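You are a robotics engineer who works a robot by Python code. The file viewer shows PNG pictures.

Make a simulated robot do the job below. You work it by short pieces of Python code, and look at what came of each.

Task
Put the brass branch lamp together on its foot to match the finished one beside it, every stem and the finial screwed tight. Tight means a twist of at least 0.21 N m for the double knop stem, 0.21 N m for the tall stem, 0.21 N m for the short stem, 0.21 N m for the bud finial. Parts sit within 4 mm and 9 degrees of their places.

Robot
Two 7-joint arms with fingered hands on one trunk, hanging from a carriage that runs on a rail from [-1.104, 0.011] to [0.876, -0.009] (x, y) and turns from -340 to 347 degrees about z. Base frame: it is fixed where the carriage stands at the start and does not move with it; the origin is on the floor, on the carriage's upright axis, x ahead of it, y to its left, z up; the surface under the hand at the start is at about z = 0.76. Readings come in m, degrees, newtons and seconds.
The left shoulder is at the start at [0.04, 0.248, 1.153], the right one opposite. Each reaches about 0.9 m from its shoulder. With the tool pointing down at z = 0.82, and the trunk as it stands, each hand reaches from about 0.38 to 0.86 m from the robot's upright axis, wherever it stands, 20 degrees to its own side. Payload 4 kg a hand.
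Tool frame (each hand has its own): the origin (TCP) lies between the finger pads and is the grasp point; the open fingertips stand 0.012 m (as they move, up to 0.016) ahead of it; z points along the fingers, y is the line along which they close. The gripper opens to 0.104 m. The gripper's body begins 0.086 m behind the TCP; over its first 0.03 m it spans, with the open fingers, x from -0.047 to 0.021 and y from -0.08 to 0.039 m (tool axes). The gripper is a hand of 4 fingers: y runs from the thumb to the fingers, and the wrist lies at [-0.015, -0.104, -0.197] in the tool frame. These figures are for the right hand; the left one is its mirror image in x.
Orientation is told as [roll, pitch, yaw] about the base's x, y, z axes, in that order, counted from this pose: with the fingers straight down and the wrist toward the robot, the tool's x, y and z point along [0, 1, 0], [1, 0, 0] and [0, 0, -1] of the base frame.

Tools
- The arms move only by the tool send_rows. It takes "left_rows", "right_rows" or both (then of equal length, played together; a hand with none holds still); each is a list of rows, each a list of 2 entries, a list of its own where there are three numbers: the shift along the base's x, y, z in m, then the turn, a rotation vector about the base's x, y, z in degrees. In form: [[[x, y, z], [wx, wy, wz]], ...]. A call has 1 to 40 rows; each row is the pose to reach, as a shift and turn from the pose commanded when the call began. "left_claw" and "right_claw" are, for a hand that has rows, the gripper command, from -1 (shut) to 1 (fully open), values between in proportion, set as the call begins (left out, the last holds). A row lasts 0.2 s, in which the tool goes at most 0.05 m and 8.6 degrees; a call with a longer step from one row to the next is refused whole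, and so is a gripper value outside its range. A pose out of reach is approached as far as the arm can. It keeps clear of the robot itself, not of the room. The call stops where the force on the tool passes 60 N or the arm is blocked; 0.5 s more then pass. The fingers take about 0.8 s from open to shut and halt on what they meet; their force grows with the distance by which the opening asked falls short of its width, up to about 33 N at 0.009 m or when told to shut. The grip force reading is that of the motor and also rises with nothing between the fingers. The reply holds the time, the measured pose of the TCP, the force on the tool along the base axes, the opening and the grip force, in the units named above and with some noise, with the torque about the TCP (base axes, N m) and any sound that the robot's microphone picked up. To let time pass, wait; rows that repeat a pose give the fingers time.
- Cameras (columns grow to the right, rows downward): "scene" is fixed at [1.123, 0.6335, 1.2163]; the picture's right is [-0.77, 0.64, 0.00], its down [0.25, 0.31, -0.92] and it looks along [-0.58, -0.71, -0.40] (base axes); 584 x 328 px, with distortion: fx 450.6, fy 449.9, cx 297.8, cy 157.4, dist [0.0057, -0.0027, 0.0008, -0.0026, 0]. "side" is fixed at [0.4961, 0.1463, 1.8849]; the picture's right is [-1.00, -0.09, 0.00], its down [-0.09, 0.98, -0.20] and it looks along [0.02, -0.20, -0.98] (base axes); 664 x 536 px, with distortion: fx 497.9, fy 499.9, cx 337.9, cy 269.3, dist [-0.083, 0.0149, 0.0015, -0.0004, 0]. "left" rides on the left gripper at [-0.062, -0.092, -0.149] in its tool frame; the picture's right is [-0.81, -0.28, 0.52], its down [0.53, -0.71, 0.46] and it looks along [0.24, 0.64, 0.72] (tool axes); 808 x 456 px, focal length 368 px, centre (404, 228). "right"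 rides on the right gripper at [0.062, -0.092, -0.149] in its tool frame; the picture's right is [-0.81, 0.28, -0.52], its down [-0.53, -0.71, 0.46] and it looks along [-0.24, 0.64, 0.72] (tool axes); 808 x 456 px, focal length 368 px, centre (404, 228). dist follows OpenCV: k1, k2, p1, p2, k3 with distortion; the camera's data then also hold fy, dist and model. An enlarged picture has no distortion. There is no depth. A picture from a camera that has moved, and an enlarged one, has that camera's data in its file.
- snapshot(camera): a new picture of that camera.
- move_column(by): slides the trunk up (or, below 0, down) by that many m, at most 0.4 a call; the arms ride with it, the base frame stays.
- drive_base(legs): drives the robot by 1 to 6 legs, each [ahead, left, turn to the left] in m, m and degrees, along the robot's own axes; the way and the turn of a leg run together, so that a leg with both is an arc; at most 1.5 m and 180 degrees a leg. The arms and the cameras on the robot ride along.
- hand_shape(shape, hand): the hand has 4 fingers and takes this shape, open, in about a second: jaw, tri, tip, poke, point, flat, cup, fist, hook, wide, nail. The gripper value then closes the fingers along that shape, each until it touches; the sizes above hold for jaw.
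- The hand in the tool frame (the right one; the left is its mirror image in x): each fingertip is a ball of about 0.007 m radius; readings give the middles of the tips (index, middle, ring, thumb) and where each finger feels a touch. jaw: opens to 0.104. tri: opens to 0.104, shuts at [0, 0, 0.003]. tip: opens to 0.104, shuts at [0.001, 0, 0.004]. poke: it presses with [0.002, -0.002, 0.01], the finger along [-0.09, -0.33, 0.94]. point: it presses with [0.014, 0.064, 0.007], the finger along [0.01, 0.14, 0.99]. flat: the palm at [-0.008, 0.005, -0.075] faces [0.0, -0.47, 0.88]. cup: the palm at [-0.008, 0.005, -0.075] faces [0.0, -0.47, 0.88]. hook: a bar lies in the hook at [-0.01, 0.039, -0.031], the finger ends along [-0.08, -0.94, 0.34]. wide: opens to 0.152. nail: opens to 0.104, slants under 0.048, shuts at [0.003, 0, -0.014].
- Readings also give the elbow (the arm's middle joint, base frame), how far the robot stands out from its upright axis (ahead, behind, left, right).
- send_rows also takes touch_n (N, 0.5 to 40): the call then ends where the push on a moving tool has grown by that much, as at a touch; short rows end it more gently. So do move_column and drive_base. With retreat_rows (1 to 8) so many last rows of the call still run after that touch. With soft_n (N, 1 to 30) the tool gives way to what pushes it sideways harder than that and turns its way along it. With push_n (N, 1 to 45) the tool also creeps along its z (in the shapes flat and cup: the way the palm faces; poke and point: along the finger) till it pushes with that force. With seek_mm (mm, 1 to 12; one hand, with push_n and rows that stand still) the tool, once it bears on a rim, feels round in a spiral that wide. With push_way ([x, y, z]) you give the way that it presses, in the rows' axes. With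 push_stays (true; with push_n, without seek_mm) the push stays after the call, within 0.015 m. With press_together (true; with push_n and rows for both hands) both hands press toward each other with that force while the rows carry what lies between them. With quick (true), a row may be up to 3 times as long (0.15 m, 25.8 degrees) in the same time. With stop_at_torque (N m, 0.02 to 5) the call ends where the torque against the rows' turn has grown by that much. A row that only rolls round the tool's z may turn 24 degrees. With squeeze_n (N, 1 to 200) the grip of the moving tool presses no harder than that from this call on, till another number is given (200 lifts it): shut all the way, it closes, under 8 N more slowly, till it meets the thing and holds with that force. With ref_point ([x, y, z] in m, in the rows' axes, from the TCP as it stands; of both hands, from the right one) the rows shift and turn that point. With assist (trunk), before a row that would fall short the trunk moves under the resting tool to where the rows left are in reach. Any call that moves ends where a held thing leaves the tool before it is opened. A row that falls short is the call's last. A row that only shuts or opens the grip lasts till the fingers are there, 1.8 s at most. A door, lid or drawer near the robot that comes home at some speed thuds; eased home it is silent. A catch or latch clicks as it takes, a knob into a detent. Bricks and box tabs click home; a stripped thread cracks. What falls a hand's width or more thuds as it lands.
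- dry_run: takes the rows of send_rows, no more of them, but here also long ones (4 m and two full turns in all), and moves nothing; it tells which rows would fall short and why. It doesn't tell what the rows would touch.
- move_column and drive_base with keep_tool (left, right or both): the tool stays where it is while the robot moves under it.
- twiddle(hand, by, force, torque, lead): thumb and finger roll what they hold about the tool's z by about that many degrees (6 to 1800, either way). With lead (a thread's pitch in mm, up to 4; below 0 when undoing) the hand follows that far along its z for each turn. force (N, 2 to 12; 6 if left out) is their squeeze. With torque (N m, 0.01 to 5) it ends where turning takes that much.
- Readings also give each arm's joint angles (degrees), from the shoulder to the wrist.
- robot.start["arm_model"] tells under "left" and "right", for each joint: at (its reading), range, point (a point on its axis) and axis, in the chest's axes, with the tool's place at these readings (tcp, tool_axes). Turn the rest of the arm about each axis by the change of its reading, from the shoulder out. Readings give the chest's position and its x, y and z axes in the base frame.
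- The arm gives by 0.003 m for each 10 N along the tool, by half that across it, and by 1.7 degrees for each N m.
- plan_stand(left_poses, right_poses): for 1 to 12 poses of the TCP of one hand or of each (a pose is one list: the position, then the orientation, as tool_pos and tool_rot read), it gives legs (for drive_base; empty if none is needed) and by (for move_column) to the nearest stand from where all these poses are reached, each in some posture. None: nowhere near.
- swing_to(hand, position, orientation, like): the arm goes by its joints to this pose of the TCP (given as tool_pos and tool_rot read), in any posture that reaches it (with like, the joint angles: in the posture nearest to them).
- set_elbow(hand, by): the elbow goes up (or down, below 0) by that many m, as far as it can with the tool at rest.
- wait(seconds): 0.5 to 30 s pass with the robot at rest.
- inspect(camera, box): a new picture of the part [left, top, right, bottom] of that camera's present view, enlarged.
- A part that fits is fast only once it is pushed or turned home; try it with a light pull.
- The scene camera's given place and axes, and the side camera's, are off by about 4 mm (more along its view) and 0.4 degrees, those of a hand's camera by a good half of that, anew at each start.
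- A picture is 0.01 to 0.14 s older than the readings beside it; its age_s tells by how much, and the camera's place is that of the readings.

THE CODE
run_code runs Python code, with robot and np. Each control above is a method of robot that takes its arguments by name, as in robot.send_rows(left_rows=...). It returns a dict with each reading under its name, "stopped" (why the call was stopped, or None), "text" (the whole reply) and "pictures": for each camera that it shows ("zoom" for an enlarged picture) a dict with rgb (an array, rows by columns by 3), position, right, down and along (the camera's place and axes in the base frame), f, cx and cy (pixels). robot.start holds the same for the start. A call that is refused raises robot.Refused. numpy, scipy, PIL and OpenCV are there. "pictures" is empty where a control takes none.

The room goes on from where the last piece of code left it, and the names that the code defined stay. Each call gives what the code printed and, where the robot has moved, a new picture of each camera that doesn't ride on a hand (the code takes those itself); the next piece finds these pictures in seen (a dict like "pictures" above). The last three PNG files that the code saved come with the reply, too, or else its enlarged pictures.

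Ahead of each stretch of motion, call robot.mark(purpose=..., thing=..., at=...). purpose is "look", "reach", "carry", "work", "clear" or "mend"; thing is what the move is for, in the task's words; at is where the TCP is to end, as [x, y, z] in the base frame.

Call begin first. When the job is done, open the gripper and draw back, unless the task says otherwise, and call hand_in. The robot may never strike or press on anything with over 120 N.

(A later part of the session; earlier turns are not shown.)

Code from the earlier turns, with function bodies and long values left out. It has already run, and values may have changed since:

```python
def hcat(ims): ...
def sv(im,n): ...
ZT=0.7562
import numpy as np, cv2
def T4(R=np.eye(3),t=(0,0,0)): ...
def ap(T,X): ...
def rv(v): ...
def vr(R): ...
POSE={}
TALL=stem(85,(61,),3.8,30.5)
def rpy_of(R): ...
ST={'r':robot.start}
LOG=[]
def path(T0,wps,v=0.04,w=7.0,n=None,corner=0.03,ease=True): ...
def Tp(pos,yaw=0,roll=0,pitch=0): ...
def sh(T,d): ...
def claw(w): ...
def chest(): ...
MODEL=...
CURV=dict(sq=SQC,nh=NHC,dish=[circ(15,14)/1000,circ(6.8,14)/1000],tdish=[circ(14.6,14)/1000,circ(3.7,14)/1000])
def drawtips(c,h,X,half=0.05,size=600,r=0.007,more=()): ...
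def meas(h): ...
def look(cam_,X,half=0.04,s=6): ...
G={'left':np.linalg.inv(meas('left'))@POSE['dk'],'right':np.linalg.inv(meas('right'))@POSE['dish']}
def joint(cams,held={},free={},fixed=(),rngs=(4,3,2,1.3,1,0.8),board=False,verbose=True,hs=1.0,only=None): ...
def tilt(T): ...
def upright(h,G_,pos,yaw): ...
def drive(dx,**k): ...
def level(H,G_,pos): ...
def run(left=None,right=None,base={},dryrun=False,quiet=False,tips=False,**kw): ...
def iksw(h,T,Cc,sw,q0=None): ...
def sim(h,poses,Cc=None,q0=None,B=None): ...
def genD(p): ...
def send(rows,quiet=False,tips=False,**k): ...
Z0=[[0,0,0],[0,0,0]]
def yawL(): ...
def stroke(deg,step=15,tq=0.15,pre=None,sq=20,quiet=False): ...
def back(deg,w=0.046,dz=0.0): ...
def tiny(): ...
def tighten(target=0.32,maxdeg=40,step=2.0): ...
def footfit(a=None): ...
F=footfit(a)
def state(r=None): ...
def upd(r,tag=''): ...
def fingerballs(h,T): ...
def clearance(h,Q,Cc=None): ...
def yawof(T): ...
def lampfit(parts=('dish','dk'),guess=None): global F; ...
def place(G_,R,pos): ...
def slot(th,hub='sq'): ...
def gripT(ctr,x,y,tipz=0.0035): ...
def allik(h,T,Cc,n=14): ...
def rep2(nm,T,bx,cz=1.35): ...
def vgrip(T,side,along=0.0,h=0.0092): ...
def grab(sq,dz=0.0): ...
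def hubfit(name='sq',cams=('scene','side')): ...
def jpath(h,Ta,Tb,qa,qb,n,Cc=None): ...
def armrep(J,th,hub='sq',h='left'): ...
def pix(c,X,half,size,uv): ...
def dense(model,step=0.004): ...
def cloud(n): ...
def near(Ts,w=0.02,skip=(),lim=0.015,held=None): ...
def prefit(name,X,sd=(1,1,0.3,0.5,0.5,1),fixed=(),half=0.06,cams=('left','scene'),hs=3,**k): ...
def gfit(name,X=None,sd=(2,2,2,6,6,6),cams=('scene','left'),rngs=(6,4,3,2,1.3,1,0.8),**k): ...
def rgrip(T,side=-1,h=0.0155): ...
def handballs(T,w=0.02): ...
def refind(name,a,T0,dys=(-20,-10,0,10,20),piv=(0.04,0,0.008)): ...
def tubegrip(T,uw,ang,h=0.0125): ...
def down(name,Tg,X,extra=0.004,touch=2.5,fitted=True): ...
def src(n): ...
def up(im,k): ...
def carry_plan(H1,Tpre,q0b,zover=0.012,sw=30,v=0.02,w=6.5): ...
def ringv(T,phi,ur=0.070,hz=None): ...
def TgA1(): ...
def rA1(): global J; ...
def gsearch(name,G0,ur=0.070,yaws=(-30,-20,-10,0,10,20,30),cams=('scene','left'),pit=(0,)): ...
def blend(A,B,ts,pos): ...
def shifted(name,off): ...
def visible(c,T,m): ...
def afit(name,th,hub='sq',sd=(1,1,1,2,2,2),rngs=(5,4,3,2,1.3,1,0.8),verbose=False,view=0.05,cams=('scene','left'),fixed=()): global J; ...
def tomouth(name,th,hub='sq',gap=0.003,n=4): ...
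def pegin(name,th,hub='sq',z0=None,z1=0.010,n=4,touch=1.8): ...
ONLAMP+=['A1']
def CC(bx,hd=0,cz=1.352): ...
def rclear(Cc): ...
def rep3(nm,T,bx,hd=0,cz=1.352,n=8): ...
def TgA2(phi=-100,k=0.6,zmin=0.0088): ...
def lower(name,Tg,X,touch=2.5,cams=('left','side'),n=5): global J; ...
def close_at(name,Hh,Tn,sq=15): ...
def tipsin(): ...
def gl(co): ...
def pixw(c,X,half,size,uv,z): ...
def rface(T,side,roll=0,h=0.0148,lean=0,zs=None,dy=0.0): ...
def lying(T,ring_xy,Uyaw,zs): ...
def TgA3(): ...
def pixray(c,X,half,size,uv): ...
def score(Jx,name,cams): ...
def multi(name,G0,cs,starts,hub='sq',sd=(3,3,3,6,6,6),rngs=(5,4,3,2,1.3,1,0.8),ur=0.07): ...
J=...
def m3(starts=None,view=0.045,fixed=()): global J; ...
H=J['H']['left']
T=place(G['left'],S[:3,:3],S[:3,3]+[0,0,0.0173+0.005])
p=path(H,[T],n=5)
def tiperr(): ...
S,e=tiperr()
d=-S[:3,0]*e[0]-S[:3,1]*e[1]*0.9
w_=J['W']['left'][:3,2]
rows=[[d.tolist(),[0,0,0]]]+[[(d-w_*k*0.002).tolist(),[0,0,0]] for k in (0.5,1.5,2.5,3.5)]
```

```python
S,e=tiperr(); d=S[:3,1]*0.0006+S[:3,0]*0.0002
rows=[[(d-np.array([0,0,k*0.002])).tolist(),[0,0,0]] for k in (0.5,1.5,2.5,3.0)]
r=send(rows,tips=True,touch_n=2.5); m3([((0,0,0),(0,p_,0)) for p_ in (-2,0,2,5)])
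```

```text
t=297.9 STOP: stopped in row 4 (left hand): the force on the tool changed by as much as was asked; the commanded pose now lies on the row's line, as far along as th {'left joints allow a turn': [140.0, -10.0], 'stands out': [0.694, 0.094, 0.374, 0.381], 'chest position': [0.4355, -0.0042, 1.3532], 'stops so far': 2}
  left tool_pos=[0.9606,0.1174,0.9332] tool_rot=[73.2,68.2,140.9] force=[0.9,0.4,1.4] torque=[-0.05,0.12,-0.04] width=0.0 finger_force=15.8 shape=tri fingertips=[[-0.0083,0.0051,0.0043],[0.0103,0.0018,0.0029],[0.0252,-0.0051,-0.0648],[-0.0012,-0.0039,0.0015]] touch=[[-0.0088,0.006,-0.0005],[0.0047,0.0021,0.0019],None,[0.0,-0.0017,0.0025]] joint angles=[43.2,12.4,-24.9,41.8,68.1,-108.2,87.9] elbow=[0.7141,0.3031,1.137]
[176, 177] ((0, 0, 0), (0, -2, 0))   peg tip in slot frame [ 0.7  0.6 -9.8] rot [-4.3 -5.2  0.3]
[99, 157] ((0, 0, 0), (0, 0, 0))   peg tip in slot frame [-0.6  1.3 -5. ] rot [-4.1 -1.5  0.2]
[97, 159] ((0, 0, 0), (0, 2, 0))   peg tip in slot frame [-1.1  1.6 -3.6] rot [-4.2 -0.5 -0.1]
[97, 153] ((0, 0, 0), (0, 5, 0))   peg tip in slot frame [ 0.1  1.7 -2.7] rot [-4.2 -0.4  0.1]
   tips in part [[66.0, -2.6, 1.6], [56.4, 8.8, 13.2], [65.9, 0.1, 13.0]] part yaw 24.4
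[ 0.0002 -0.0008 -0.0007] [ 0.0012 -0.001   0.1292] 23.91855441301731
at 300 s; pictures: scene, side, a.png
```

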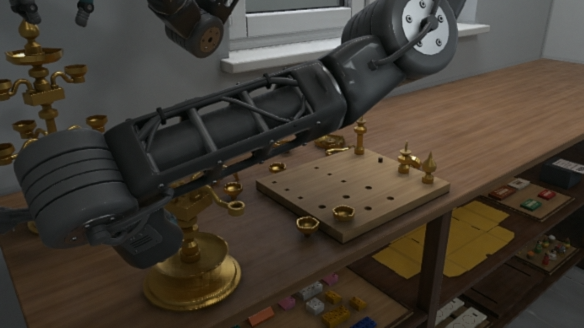

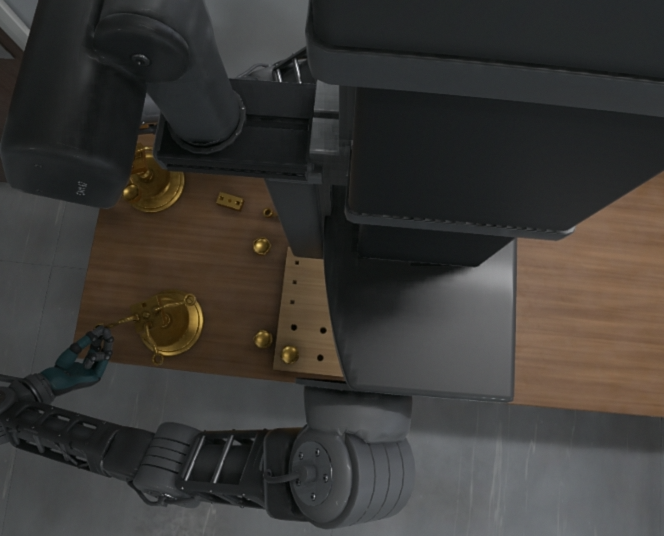

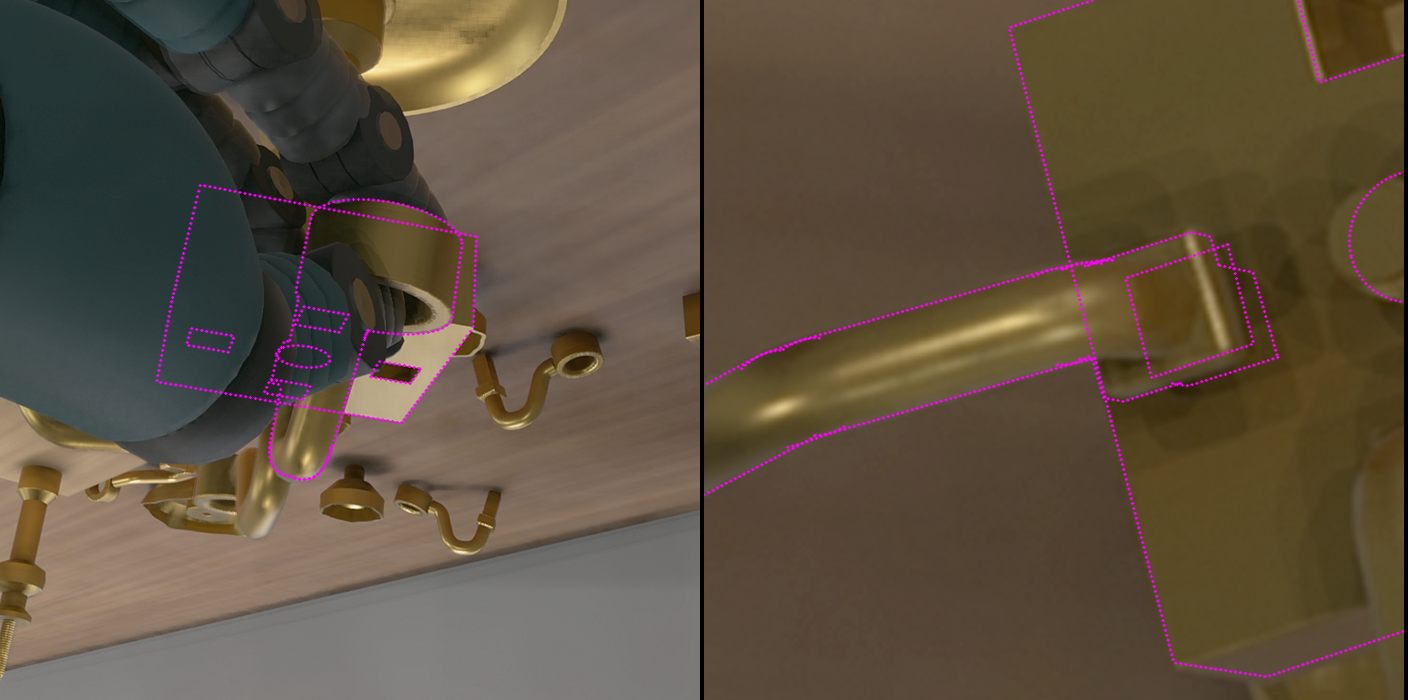

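```python
rows=[Z0]+[[[0.0003*k/5,0.0,-0.0027*k],[0,0,0]] for k in (1,2,3,4,5)]
r=send(rows,tips=True,left_claw=-1,squeeze_n=5,touch_n=3.5)
S=slot(24); G['left']=np.linalg.inv(sh(meas('left'),[0.0005,-0.001,-0.0005]))@T4(S[:3,:3]@rv([-2,-1,0]),S[:3,3]+[0,0,0.001])
m3([((0,0,0),(0,p_,0)) for p_ in (-4,0,3)])
```

```text
t=303.5  {'left joints allow a turn': [130.0, -10.0], 'stands out': [0.694, 0.094, 0.374, 0.38], 'chest position': [0.4349, -0.0039, 1.3533], 'stops so far': 2}
  left tool_pos=[0.9609,0.1171,0.9174] tool_rot=[73.3,68.2,140.9] force=[0.3,0.9,0.8] torque=[-0.02,0.06,-0.01] width=0.0 finger_force=5.2 shape=tri fingertips=[[-0.0083,0.0051,0.0043],[0.0088,0.0032,0.0039],[0.0252,-0.0051,-0.0648],[-0.0019,-0.0044,0.0021]] touch=[[-0.0079,0.0067,0.0007],[0.0047,0.0015,0.0063],None,[-0.0006,-0.001,-0.0009]] joint angles=[44.9,12.5,-28.6,37.5,70.5,-105.7,85.6] elbow=[0.7197,0.3003,1.1422]
[205, 167] ((0, 0, 0), (0, 0, 0))   peg tip in slot frame [  0.    0.  -16.9] rot [-0.2  0.3  0.4]
[201, 169] ((0, 0, 0), (0, -4, 0))   peg tip in slot frame [  0.    0.3 -17. ] rot [0.2 0.1 0.3]
[134, 171] ((0, 0, 0), (0, 3, 0))   peg tip in slot frame [ -1.4  -0.5 -11.7] rot [-2.3  4.2  0.3]
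   tips in part [[66.0, -1.7, 1.3], [55.5, 9.4, 9.2], [65.0, 0.9, 12.7]] part yaw 24.8
[ 0.001  -0.0005  0.0014] [ 0.0007 -0.0012  0.1292] 24.3978668968282
at 304 s; pictures: scene, side, a.png
```

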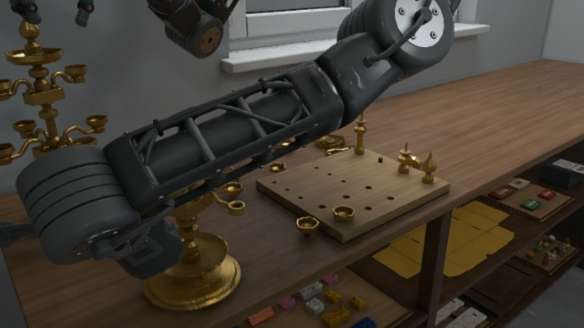

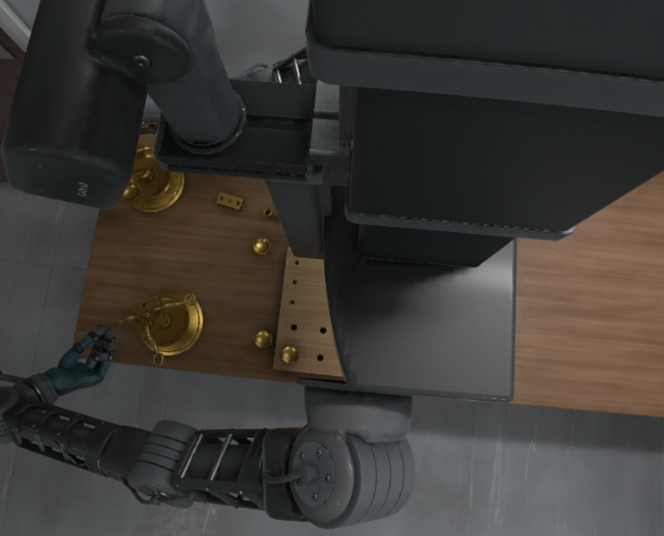

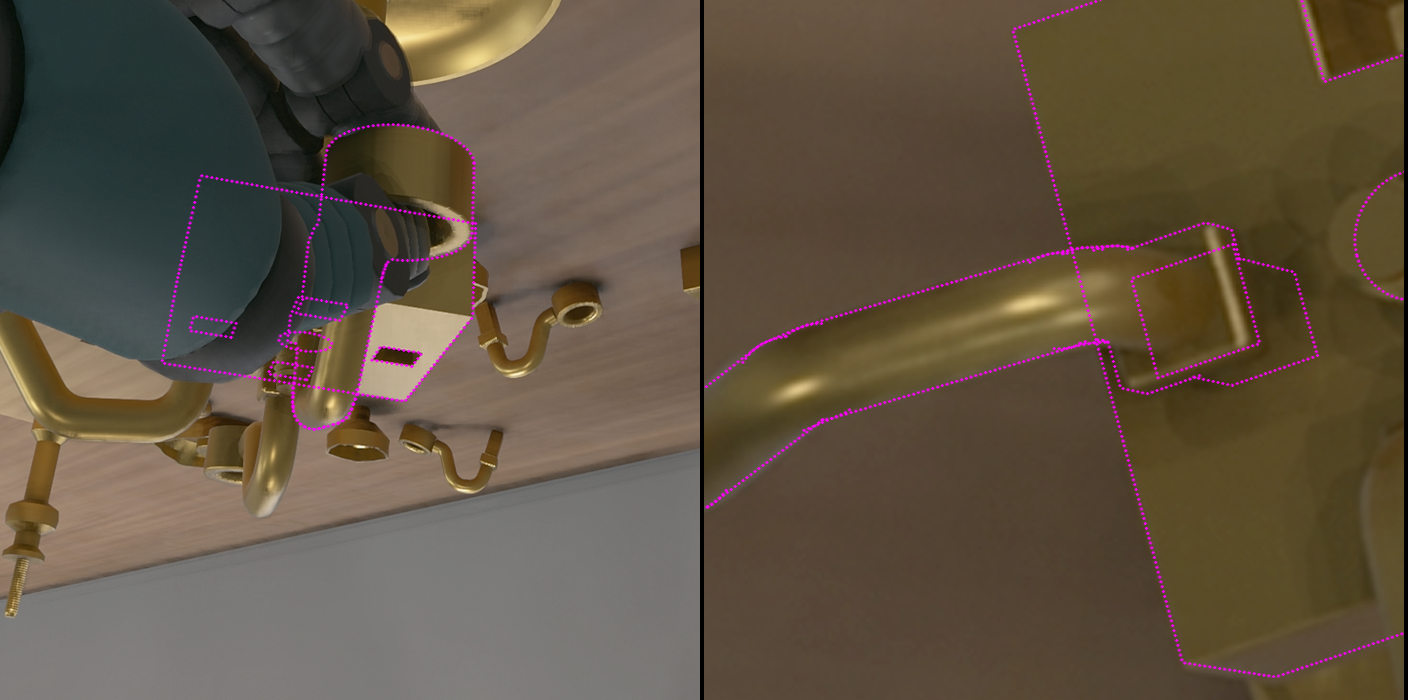

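```python
POSE['sq']=J['P']['sq'].copy(); POSE['sq'][:2,3]-=[0.001,0.0]; POSE['A3']=J['W']['left'].copy(); ONLAMP+=['A3']
H=J['H']['left']; S=slot(24)
# drag pose for A2: closed finger cluster inside the arch
def Tdrag(u=0.0235,w=-0.005,h=0.0135,dyaw=0):
    T=POSE['A2']; c=ap(T,[u,0,w]); y=T[:3,2]; return Tp([c[0],c[1],ZT+h],np.degrees(np.arctan2(y[1],y[0]))+dyaw)
for u,w,dyw in ((0.026,-0.004,0),(0.026,-0.007,0),(0.026,-0.004,-20),(0.026,-0.004,-40),(0.024,-0.002,-60)):
    Td=Tdrag(u,w,dyaw=dyw); print(u,w,dyw,np.round(Td[:3,3],4),np.round(rpy_of(Td[:3,:3]))); near([Td,sh(Td,[0,0,0.01]),sh(Td,[0,0,0.03])],w=-0.003,lim=0.025)
```

```text
0.026 -0.004 0 [ 0.3645 -0.1406  0.7697] [   0.    0. -114.]
  near {'A2': (np.float64(-3.9), 'index', 0), 'tall': (np.float64(8.3), 'thumb', 0), 'tdish': (np.float64(5.7), 'index', 0), 'board': (np.float64(5.9), 'thumb', 0)}
0.026 -0.007 0 [ 0.3657 -0.1379  0.7697] [   0.    0. -114.]
  near {'A2': (np.float64(-2.6), 'index', 0), 'tall': (np.float64(7.6), 'thumb', 0), 'tdish': (np.float64(8.1), 'index', 0), 'board': (np.float64(3.3), 'thumb', 0)}
0.026 -0.004 -20 [ 0.3645 -0.1406  0.7697] [   0.    0. -134.]
  near {'A2': (np.float64(-4.1), 'index', 0), 'tall': (np.float64(19.5), 'palm', 0), 'tdish': (np.float64(4.7), 'middle', 0), 'board': (np.float64(8.6), 'thumb', 0)}
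0.026 -0.004 -40 [ 0.3645 -0.1406  0.7697] [   0.    0. -154.]
  near {'A2': (np.float64(-2.9), 'index', 0), 'tdish': (np.float64(6.0), 'middle', 0), 'board': (np.float64(12.6), 'thumb', 0)}
0.024 -0.002 -60 [ 0.3655 -0.1432  0.7697] [   0.    0. -174.]
  near {'A2': (np.float64(-2.2), 'middle', 0), 'tdish': (np.float64(9.2), 'middle', 0), 'board': (np.float64(14.5), 'index', 1)}
at 304 s; pictures: none, as the robot has not moved
```

```python
print([np.round(np.c_[np.linalg.norm(m[:,:2],axis=1).max(),m[:,2].min(),m[:,2].max()]*1000,1).tolist()[0] for m in TALL])
H=J['H']['left']; H1=sh(H,0.036*S[:3,1]+[0,0,0.004]); DX=0.10-0.435
Ttall=Tp(POSE['tall'][:3,3]+[0,0,0.061+0.0035],-40); Ta=T4(Ttall[:3,:3],[Ttall[0,3]-DX,Ttall[1,3],0.945])
Cc=chest(); qa=np.array(ST['r']['left_joint angles']); qb,e,_=iksw('left',Ta,Cc,35,q0=[20,22,-85,120,10,-75,40]); print(np.round(qb),e)
mid=jpath('left',H1,Ta,qa,qb,6)
for T,P_ in zip(mid,[[0.925,0.175,0.985],[0.875,0.16,1.015],[0.815,0.11,1.02],[0.755,0.04,1.005],[0.705,-0.03,0.975],Ta[:3,3]]): T[:3,3]=P_
p=path(H,[H1]+mid,v=0.035,w=8.2,corner=0.012); print(len(p))
near(p,w=0.036,lim=0.03); Q=sim('left',p); run(left=[H,H]+p,base={'left':H},dryrun=True)
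near([sh(Ta,[DX*t,0,0]) for t in np.linspace(0,1,14)],w=0.05,lim=0.05); rep3('tall',Ttall,0.1,n=4)
```

```text
[[12.5, 0.0, 14.0], [12.5, 14.0, 19.0], [7.5, 19.0, 79.0], [12.5, 79.0, 82.5], [12.5, 82.5, 85.0], [15.7, 51.5, 70.5], [3.8, 85.0, 114.5], [3.8, 114.5, 115.5]]
[ 25.  23. -83. 128.   0. -81.  49.] 1.69706417869693e-13
24
  near {'A3': (np.float64(11.3), 'index', 0)}
  sim left [ 38.  24. -94. 128.   5. -81.  61.] e 0.000 sw 48 min j2 13 elb [0.66 0.35 1.11] {}
26 rows: every row is in reach
  near {'tall': (np.float64(42.3), 'thumb', 12)}
tall bx 0.1 hd 0 cz 1.352 right {'sill': (0.062, 'elbow')}
      [ 27.  24. -92. 114.  -5. -67.  58.] sw 40 elb [0.28 0.35 1.08] {'tall': (-0.011, 'knuckle', 0)}
at 304 s; pictures: scene, side
```

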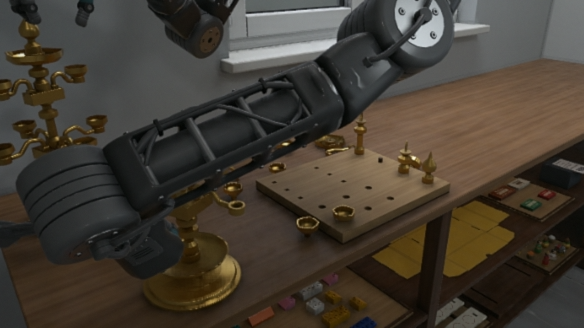

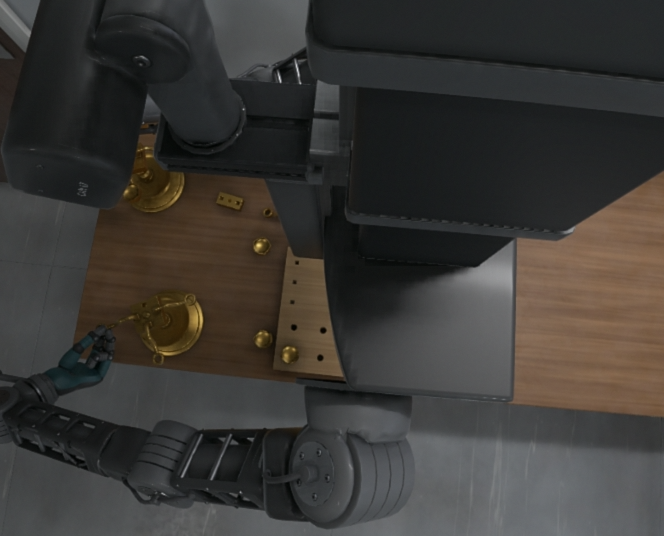

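```python
robot.mark(purpose='clear',thing='long arm in the square hub',at=H1[:3,3].round(3).tolist())
r=run(left=[H,H,H]+path(H,[H1],n=3,ease=False),base={'left':H},left_claw=claw(0.036),squeeze_n=20,touch_n=5,tips=True)
if not r['stopped']:
    robot.mark(purpose='reach',thing='tall stem',at=Ttall[:3,3].round(3).tolist())
    p=path(H1,mid,v=0.035,w=8.2,corner=0.012)
    r=run(left=p,base={'left':H1},left_claw=claw(0.05)); r=drive(DX)
    near([Ttall],w=0.028,lim=0.03)
```

```text
left rows 6 err mm [-2.  -0.   1.7] deg [ 0.2 -0.1  0.1]
t=307.4  {'left joints allow a turn': [130.0, -10.0], 'stands out': [0.679, 0.094, 0.403, 0.38], 'chest position': [0.4348, -0.0038, 1.3533], 'stops so far': 2}
  left tool_pos=[0.945,0.1494,0.9245] tool_rot=[72.8,68.1,140.5] force=[0.2,0.2,0.7] torque=[-0.01,0.0,0.0] width=0.0367 finger_force=0.0 shape=tri fingertips=[[-0.0092,0.025,0.0043],[0.0086,0.025,0.0042],[0.0245,-0.0075,-0.0557],[0.0001,-0.0261,0.0023]] joint angles=[40.4,17.3,-26.7,46.0,71.8,-108.5,87.3] elbow=[0.6979,0.329,1.1324]
   left rows 23 err mm [-1.3  0.4 -0.2] deg [-0.4  0.  -0.2]
t=312.5  {'left joints allow a turn': [70.0, -70.0], 'stands out': [0.591, 0.094, 0.413, 0.381], 'chest position': [0.435, -0.0048, 1.3516], 'stops so far': 2}
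  left tool_pos=[0.6842,-0.0783,0.9486] tool_rot=[-0.3,-0.2,-40.2] force=[0.1,0.4,-0.3] torque=[0.03,0.01,0.0] width=0.0494 finger_force=0.2 joint angles=[50.0,22.4,-102.4,128.7,9.3,-79.7,71.1] elbow=[0.7092,0.3439,1.1463]
t=315.0  {'stands out': [0.591, 0.094, 0.414, 0.381], 'chest position': [0.0934, -0.0001, 1.3533], 'stops so far': 2}
  left tool_pos=[0.3427,-0.0759,0.9495] tool_rot=[-0.4,-0.2,-40.4] force=[-0.4,-0.8,0.0] torque=[0.0,-0.01,0.03] width=0.0494 finger_force=0.0 joint angles=[50.0,22.5,-102.4,128.9,9.4,-79.8,71.1] elbow=[0.3709,0.343,1.1505]
  right tool_pos=[0.6214,-0.1017,1.1475] tool_rot=[-1.4,-8.7,11.8] force=[-0.2,0.1,0.4] torque=[-0.02,0.01,0.01] width=0.051 finger_force=0.2 joint angles=[27.6,13.6,-26.4,123.0,10.2,-97.3,21.9] elbow=[0.3049,-0.3131,1.0822]
  near {'tall': (np.float64(-2.3), 'thumb', 0)}
at 315 s; pictures: scene, side
```

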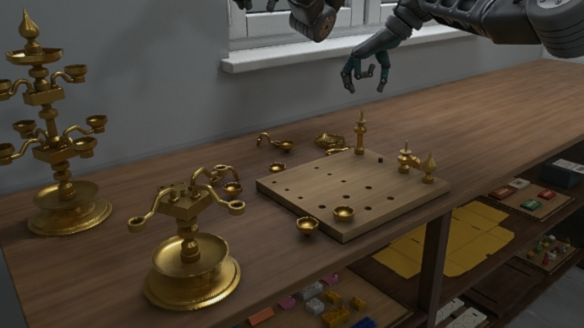

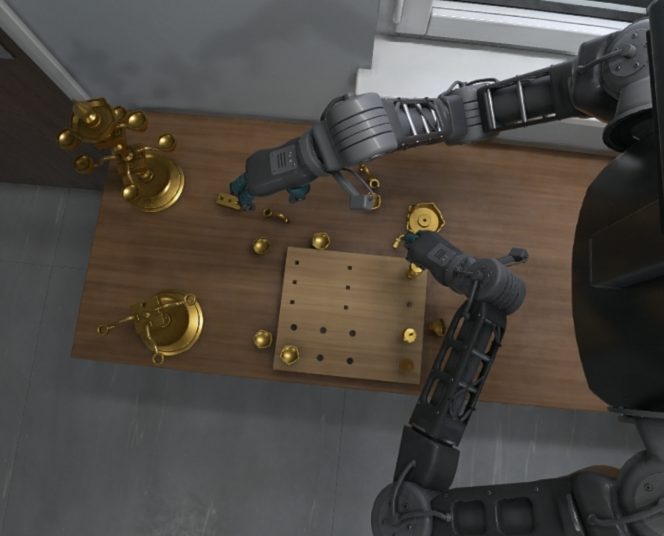

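```python
def armcheck(names,hub='sq',cams=('scene','side'),half=0.125,show_=True):
    X=POSE[hub][:3,3]+[0,0,0.025]; cs={c:look(c,X,half) for c in cams}
    fr={n:(1.5,1.5,1.5,3,3,3) for n in names}; fr[hub]=(1,1,0.5,0.5,0.5,3)
    Jx=joint(cs,free=fr,rngs=(6,4,3,2,1.3,1),verbose=False)
    for n in Jx['P']: POSE[n]=Jx['P'][n]
    print(hub,np.round((POSE[hub][:3,3]-F)*1000,1),'yaw %.1f'%yawof(POSE[hub]),tilt(POSE[hub]))
    for n in names:
        E=np.linalg.inv(slot(yawof(POSE[n]),hub))@POSE[n]; print('  ',n,'%.0f'%yawof(POSE[n]),np.round(E[:3,3]*1000,1),np.round(vr(E[:3,:3]),1))
    if show_: sv(hcat([drawtips(Jx['C'][c],None,X,half-0.01,size=800,more=[(MODEL[n],POSE[n],CURV.get(n,())) for n in fr]) for c in cs]),'b.png')
POSE['A4']=slot(114); POSE['A1']=slot(204); POSE['A3']=slot(24); armcheck(['A1','A3','A4'])
for t,r_ in LOG:
    if r_.get('left_finger_force',0)>15 and r_.get('left_width',0)>0.015 and r_['clock']<130 and r_['left_tool_pos'][0]<0.8: print(t,r_['clock'],r_['left_tool_pos'],r_['left_width'],r_['left_finger_force'],r_['left_fingertips'])
J=prefit('tall',POSE['tall'][:3,3]+[0,0,0.06],sd=(1,1,0.3,0.3,0.3,0.1),half=0.07); print(POSE['tall'][:3,3],J['H']['left'][:3,3])
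```

```text
sq [  0.2  -0.9 129.6] yaw 24.2 [0.1 0.3]
   A1 -155 [ 1.2 -0.6  0.1] [-0.7  4.8  0.8]
   A3 25 [0.6 0.5 0. ] [0.7 4.5 0.3]
   A4 114 [1.1 0.6 0.1] [-0.1  4.3  0. ]
go 12.7 [0.352, -0.0066, 0.9144] 0.021 19.4 [[-0.0098, 0.0188, 0.004], [0.0088, 0.0154, 0.003], [0.0259, -0.0044, -0.0659], [0.0001, -0.0189, 0.0016]]
go 16.0 [0.3682, 0.1489, 0.9441] 0.0211 19.8 [[-0.0094, 0.0193, 0.0042], [0.0088, 0.0154, 0.003], [0.0259, -0.0044, -0.0659], [0.0001, -0.0189, 0.0016]]
drive 18.3 [0.6609, 0.1494, 0.9439] 0.0206 19.9 [[-0.0094, 0.0193, 0.0042], [0.0085, 0.015, 0.0039], [0.0259, -0.0044, -0.0659], [-0.0006, -0.0191, 0.0031]]
go 19.6 [0.6609, 0.1491, 0.9437] 0.0206 19.5 [[-0.0094, 0.0193, 0.0042], [0.0085, 0.015, 0.0039], [0.0259, -0.0044, -0.0659], [-0.0001, -0.0189, 0.0016]]
go 22.8 [0.6609, 0.1492, 0.9436] 0.0207 19.9 [[-0.0094, 0.0193, 0.0042], [0.0085, 0.015, 0.0039], [0.0259, -0.0044, -0.0659], [-0.0001, -0.0189, 0.0016]]
run 26.1 [0.673, 0.1447, 0.9437] 0.0207 20.1 [[-0.0094, 0.0193, 0.0042], [0.0085, 0.015, 0.0039], [0.0259, -0.0044, -0.0659], [-0.0001, -0.0189, 0.0016]]
 27.2 [0.6724, 0.1432, 0.9435] 0.0207 19.8 [[-0.0094, 0.0193, 0.0042], [0.0085, 0.015, 0.0039], [0.0259, -0.0044, -0.0659], [-0.0001, -0.0189, 0.0016]]
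 28.6 [0.6723, 0.1474, 0.9432] 0.0207 20.1 [[-0.0094, 0.0193, 0.0042], [0.0085, 0.015, 0.0039], [0.0259, -0.0044, -0.0659], [-0.0001, -0.0189, 0.0016]]
 29.9 [0.6722, 0.1436, 0.9425] 0.0207 20.9 [[-0.0094, 0.0193, 0.0042], [0.0085, 0.015, 0.0039], [0.0259, -0.0044, -0.0659], [-0.0001, -0.0189, 0.0016]]
 32.2 [0.6705, 0.1438, 0.9426] 0.0204 20.1 [[-0.0083, 0.019, 0.0043], [0.0091, 0.0137, 0.0043], [0.0259, -0.0044, -0.0659], [-0.0017, -0.0182, 0.0029]]
run 33.8 [0.6705, 0.1437, 0.9429] 0.0201 20.1 [[-0.0083, 0.019, 0.0043], [0.0089, 0.0148, 0.0042], [0.0259, -0.0044, -0.0659], [0.0018, -0.0198, 0.0034]]
drive 35.3 [0.7423, 0.1428, 0.9421] 0.0202 20.3 [[-0.0083, 0.019, 0.0043], [0.0088, 0.014, 0.0047], [0.0259, -0.0044, -0.0659], [0.0, -0.0198, 0.003]]
   left/tall 259/260 0.08 | scene/tall 396/401 0.31
    h left [-0.8 -0.3 -0.3 -0.   0.  -0. ] sd [0.7 0.5 0.9 0.1 0.1 0.1]
    p tall [ 0.1 -0.1 -0.1  0.  -0.1  0. ] sd [0.5 0.4 0.2 0.1 0.1 0.1]
[ 0.3517 -0.0783  0.7803] [ 0.3429 -0.0757  0.9454]
at 315 s; pictures: b.png, a.png
```

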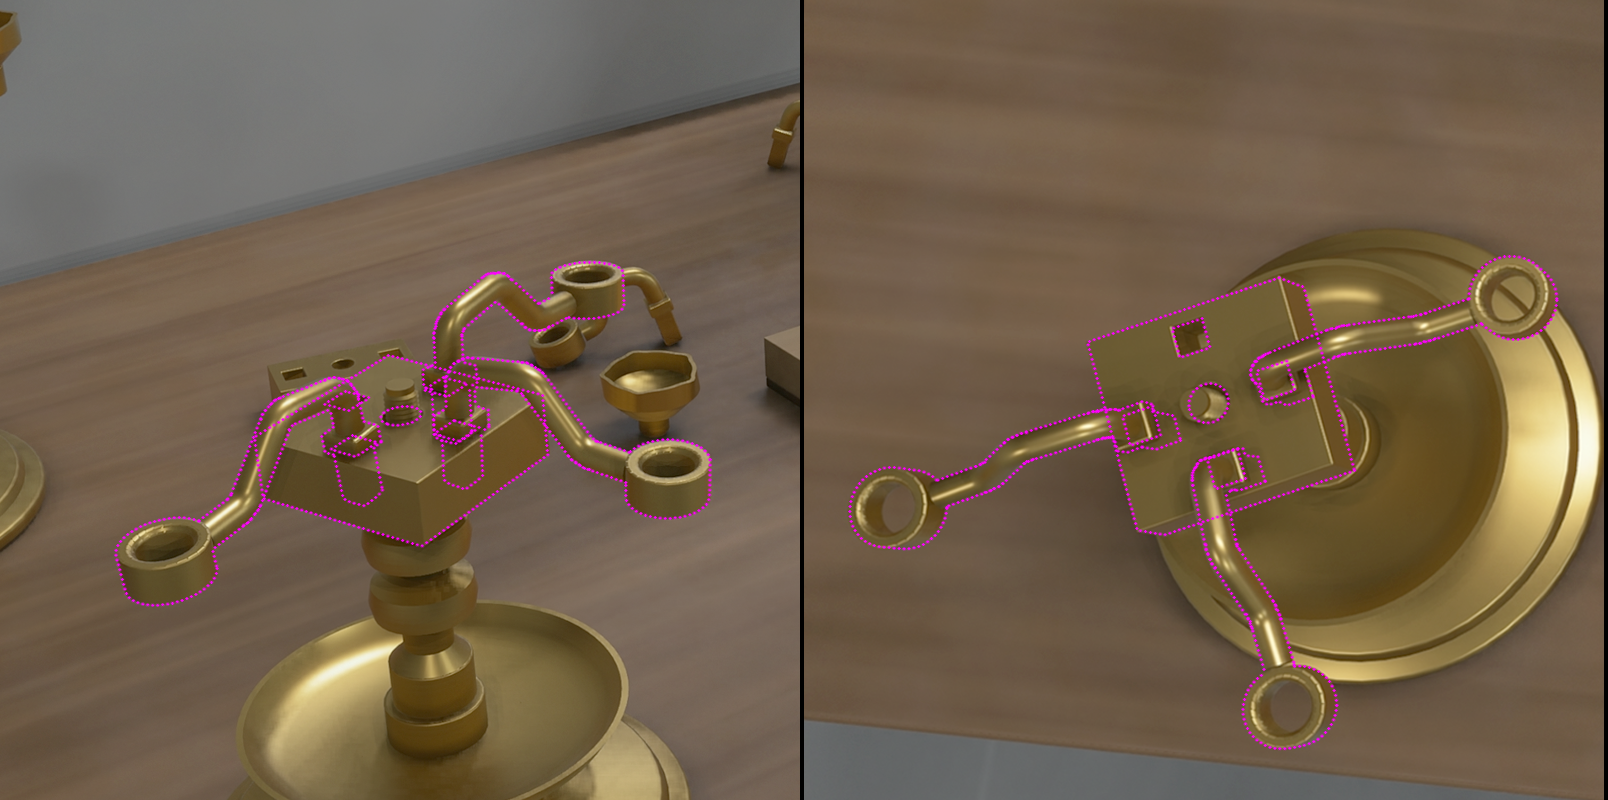

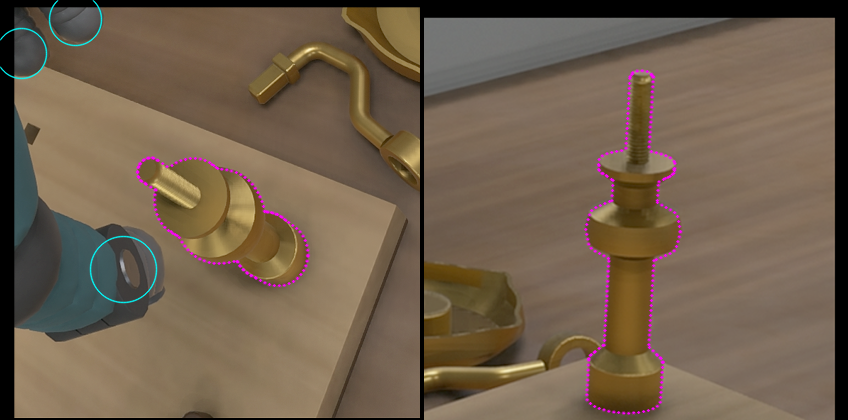

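```python
H=J['H']['left']; Tg=Tp(POSE['tall'][:3,3]+[0,0,0.061+0.0035],-40)
p=path(H,[sh(Tg,[0,0,0.075]),Tg],v=0.022,corner=0.008); near(p,w=0.049,lim=0.02)
r=run(left=p,base={'left':H},quiet=True)
J=prefit('tall',POSE['tall'][:3,3]+[0,0,0.05],sd=(0.3,0.3,0.2,0.1,0.1,0.1),half=0.07); Hh=J['H']['left']; print(np.round((Hh-Tg)[:3,3]*1000,1),r['left_force'])
close_at('tall',Hh,Tg,sq=20); state()
```

```text
near {'tall': (np.float64(8.1), 'thumb', 7)}
   left/tall 186/308 0.09 | scene/tall 341/401 0.32
    h left [-1.1  0.3 -1.3 -0.  -0.  -0. ] sd [0.6 0.2 0.9 0.1 0.1 0.1]
    p tall [-0.1 -0.   0.  -0.  -0.   0. ] sd [0.2 0.2 0.1 0.1 0.1 0.1]
[-1.3  0.4 -1.1] [0.1, -0.5, 0.2]
  close 10.7 0.023 [0.51, -0.39, 0.81] [0.02, 0.0, -0.02]
  t=318.5 yaw -39.9 F [ 0.51 -0.39  0.81] T [0.02, 0.0, -0.02] Taxis -0.02 grip 10.7 ctr [ 0.3 -3.5 20.9] tips [[-9.1, 15.2], [9.0, 15.5], [-1.1, -24.3]] pos [-534.5 -158.    88.9]  []
at 319 s; pictures: scene, side, a.png
```

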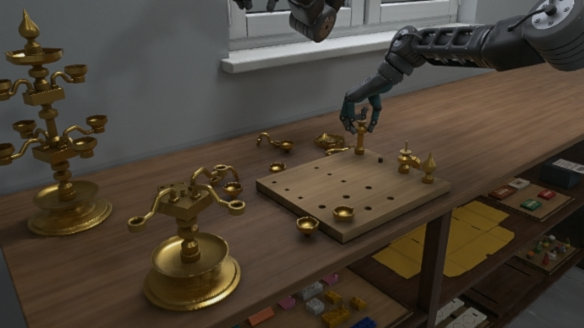

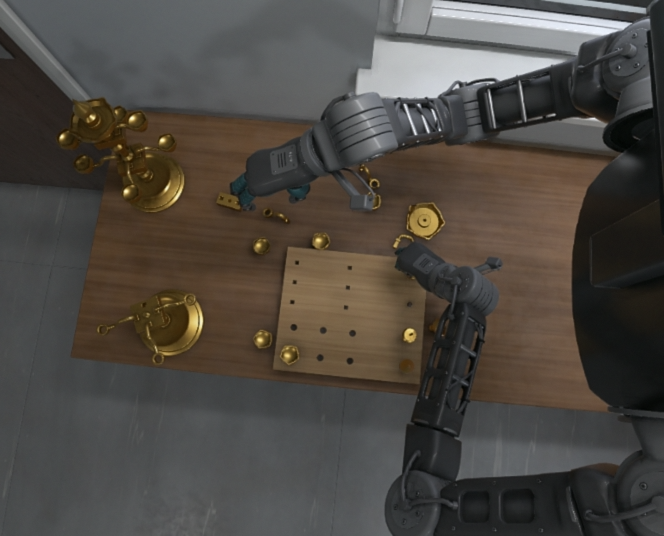

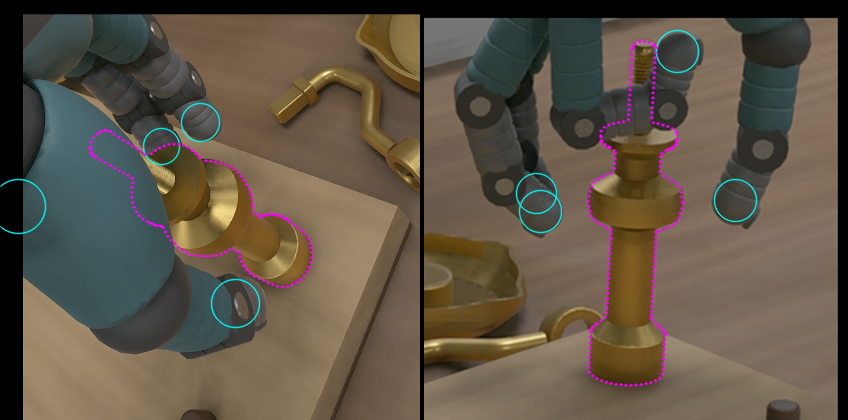

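```python
Tfin=F+[0,0,0.1494+0.0645]
robot.mark(purpose='carry',thing='tall stem to the square hub',at=Tfin.round(3).tolist())
H=meas('left'); r=run(left=[H,H]+path(H,[sh(H,[0,0,0.022])],n=5),base={'left':H},touch_n=8,tips=True)
J=gfit('tall',X=POSE['tall'][:3,3]+[0,0,0.07],sd=(3,3,2,5,5,0.1)); tipsin(); print(np.round(G['left'],4))
```

```text
left rows 7 err mm [-0.1  0.8  0. ] deg [-0.1 -0.1 -0. ]
t=320.4  {'left joints allow a turn': [70.0, -90.0], 'stands out': [0.591, 0.094, 0.407, 0.381], 'chest position': [0.093, 0.0001, 1.3532], 'stops so far': 2}
  left tool_pos=[0.3514,-0.0796,0.8709] tool_rot=[0.1,0.3,-39.9] force=[1.1,-0.2,-1.5] torque=[0.01,0.0,0.0] width=0.0189 finger_force=19.8 shape=tri fingertips=[[-0.0091,0.0156,0.0039],[0.0089,0.0149,0.0034],[0.0246,-0.0048,-0.0663],[0.0007,-0.0218,0.0025]] touch=[[-0.0089,0.011,0.0039],[0.0068,0.0107,0.0043],None,[-0.0012,-0.0178,0.0024]] joint angles=[45.7,21.6,-106.1,117.2,3.3,-70.6,72.6] elbow=[0.3517,0.3404,1.1291]
   scene/left 306/402 0.33 | left/left 125/300 0.08
    h left [-1.3 -0.2  0.2  0.   0.   0. ] sd [1.3 1.1 1.1 0.1 0.1 0.1]
    g left [-0.6  0.8 -0.5  0.3 -0.8  0. ] sd [0.6 0.2 1.  0.2 0.2 0.1]
   tall rel F [-536.  -156.1   46.1] tilt [-0.7 -0.5]
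   in-hand change: deg [-0.4  0.7 -0. ] tips [[-9.1, 15.6, 3.9], [8.9, 14.9, 3.4], [0.7, -21.8, 2.5]] touch [[-8.9, 11.0, 3.9], [6.8, 10.7, 4.3], None, [-1.2, -17.8, 2.4]] 19.8
   tips in part [[6.9, -17.8, 61.1], [17.9, -3.5, 61.3], [-15.5, 13.8, 62.7]] part yaw 0.1
[[ 0.6428  0.766  -0.0134  0.0009]
 [ 0.7659 -0.6429 -0.0087 -0.0006]
 [-0.0153 -0.0047 -0.9999  0.065 ]
 [ 0.      0.      0.      1.    ]]
at 320 s; pictures: scene, side, a.png
```

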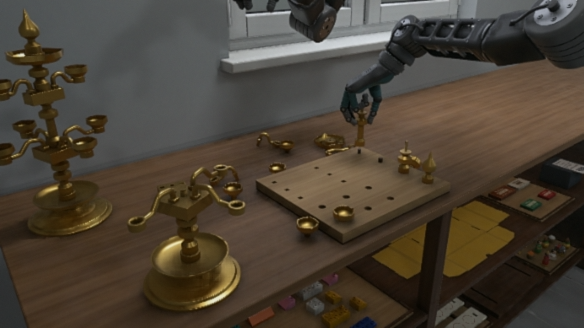

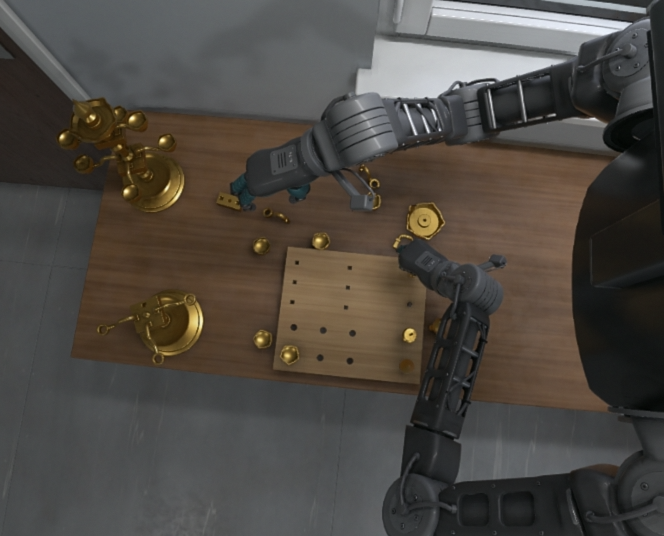

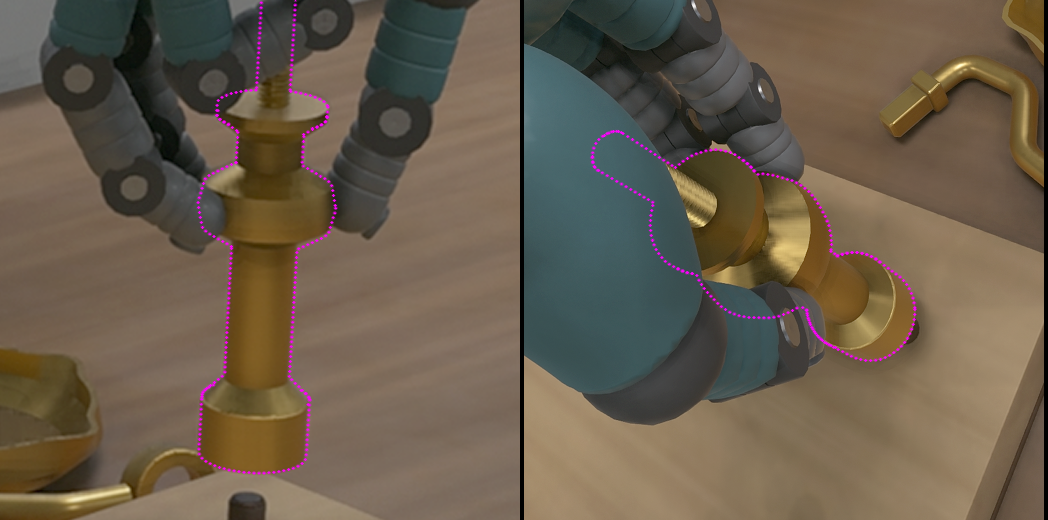

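```python
H=J['H']['left']; DX=0.275
Ta=upright('left',G['left'],[F[0]-DX,F[1],0.952],2)
p=path(H,blend(H,Ta,[0.15],[H[:3,3]+[0.03,0.02,0.08]])+[Ta],v=0.04,corner=0.03); print(len(p)); near(p,w=0.02,skip=('tall',),held=('tall',G['left']),lim=0.03); Q=sim('left',p)
near([sh(Ta,[DX*t,0,0]) for t in np.linspace(0,1.04,14)],w=0.02,skip=('tall',),held=('tall',G['left']),lim=0.05)
r=run(left=p,base={'left':H}); r=drive(DX)
def sfit(name,z,hub='sq',sd=(1,1,1,2,2,0.1),view=0.05,cams=('scene','left'),fixed=(),**k):
    global J
    J=gfit(name,X=F+[0,0,z],sd=sd,free={hub:(1,1,0.3,0.3,0.3,2)} if hub else {},fixed=fixed,half=0.08,view=view,cams=cams,verbose=False,**k)
sfit('tall',0.19,fixed=('dk','A1','A3','A4'),view=0.07); print(np.round(J['P']['sq'][:3,3]-F,4))
```

```text
13
  near {}
  sim left [ 60.  37. -79. 112.  30. -81.  77.] e 0.000 sw 73 min j2 22 elb [0.38 0.42 1.22] {'tall': (0.024, 'knuckle', 0)}
  near {'A1': (np.float64(21.3), 'held', 11), 'A4': (np.float64(24.6), 'held', 12), 'A3': (np.float64(23.8), 'held', 13), 'dk': (np.float64(36.6), 'held', 12), 'sq': (np.float64(46.2), 'held', 13)}
   left rows 13 err mm [3.1 0.2 1.5] deg [-0.2 -0.1 -0.1]
t=323.5  {'left joints allow a turn': [230.0, -100.0], 'stands out': [0.591, 0.094, 0.49, 0.38], 'chest position': [0.094, -0.0001, 1.352], 'stops so far': 2}
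  left tool_pos=[0.6153,0.0778,1.0223] tool_rot=[-1.0,0.4,1.9] force=[0.3,0.0,-3.8] torque=[0.0,-0.02,0.0] width=0.0193 finger_force=20.3 joint angles=[60.1,37.3,-78.3,112.3,30.4,-81.6,76.3] elbow=[0.3766,0.4198,1.2151]
t=325.2  {'stands out': [0.593, 0.094, 0.49, 0.38], 'chest position': [0.364, -0.0034, 1.3515], 'stops so far': 2}
  left tool_pos=[0.8863,0.0725,1.0236] tool_rot=[-1.0,0.3,1.5] force=[1.2,-0.1,-2.2] torque=[-0.03,0.04,-0.03] width=0.0192 finger_force=20.5 joint angles=[60.1,37.3,-78.3,112.3,30.4,-81.6,76.3] elbow=[0.6466,0.4162,1.2215]
  right tool_pos=[0.8917,-0.1068,1.1481] tool_rot=[-1.4,-8.8,11.4] force=[0.3,0.9,0.5] torque=[0.02,0.03,0.01] width=0.051 finger_force=0.0 joint angles=[27.8,13.5,-26.3,123.0,10.3,-97.5,21.9] elbow=[0.5733,-0.3161,1.0841]
   tall rel F [ -1.1  -3.1 198.7] tilt [-0.7 -0. ]
   in-hand change: deg [-0.5  0.1  0. ] tips [[-8.2, 15.7, 3.5], [8.8, 14.6, 4.3], [0.7, -21.8, 2.5]] touch [[-5.6, 11.5, 4.1], [7.0, 10.5, 4.2], None, [0.4, -17.0, 2.7]] 20.5
[-0.0001 -0.0011  0.1294]
at 325 s; pictures: scene, side, a.png
```

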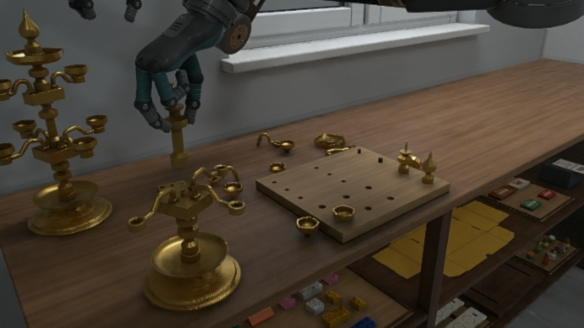

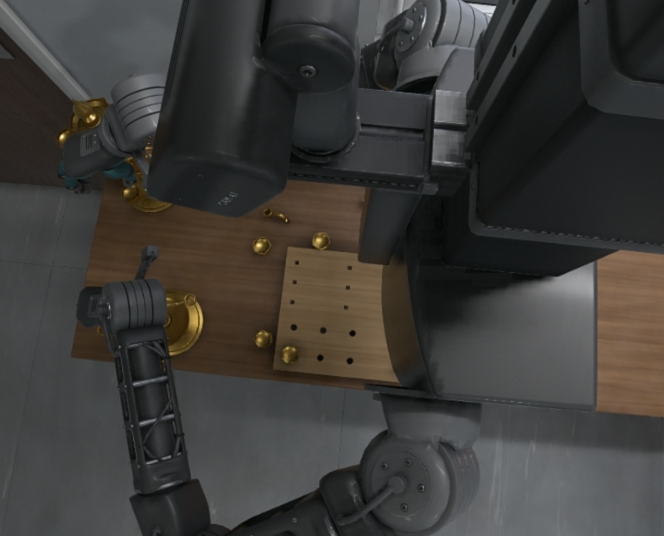

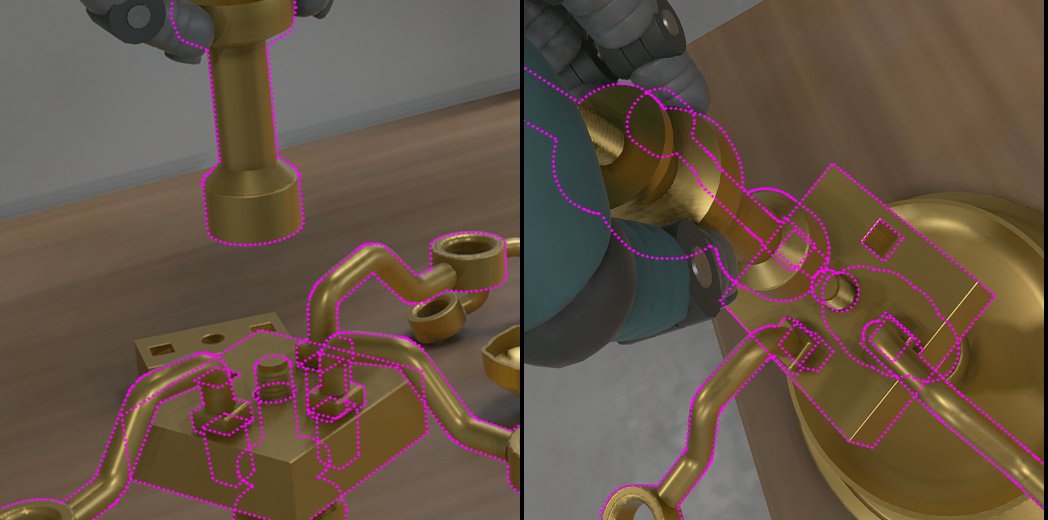

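```python
ztop=max(m[:,2].max() for m in MODEL['dk'])+POSE['dk'][2,3]-F[2]; print('stud top',ztop)
H=J['H']['left']; T=level(H,G['left'],F+[0,0,ztop+0.003])
r=run(left=path(H,[sh(T,[0,0,0.02]),T],n=6,corner=0.005),base={'left':H},quiet=True)
sfit('tall',0.17,fixed=('dk','A1','A3','A4'),view=0.04); print(np.round(J['P']['sq'][:3,3]-F,4))
```

```text
stud top 0.1592
   tall rel F [ -1.9  -0.3 161.7] tilt [0.4 0.2]
   in-hand change: deg [ 0.4 -0.1 -0. ] tips [[-8.2, 15.7, 3.5], [8.8, 14.6, 4.3], [0.7, -21.8, 2.5]] touch [[-6.3, 10.4, 3.2], [7.0, 11.3, 3.7], None, [0.4, -17.2, 3.2]] 19.8
[-0.0001 -0.0009  0.1295]
at 327 s; pictures: scene, side, a.png
```

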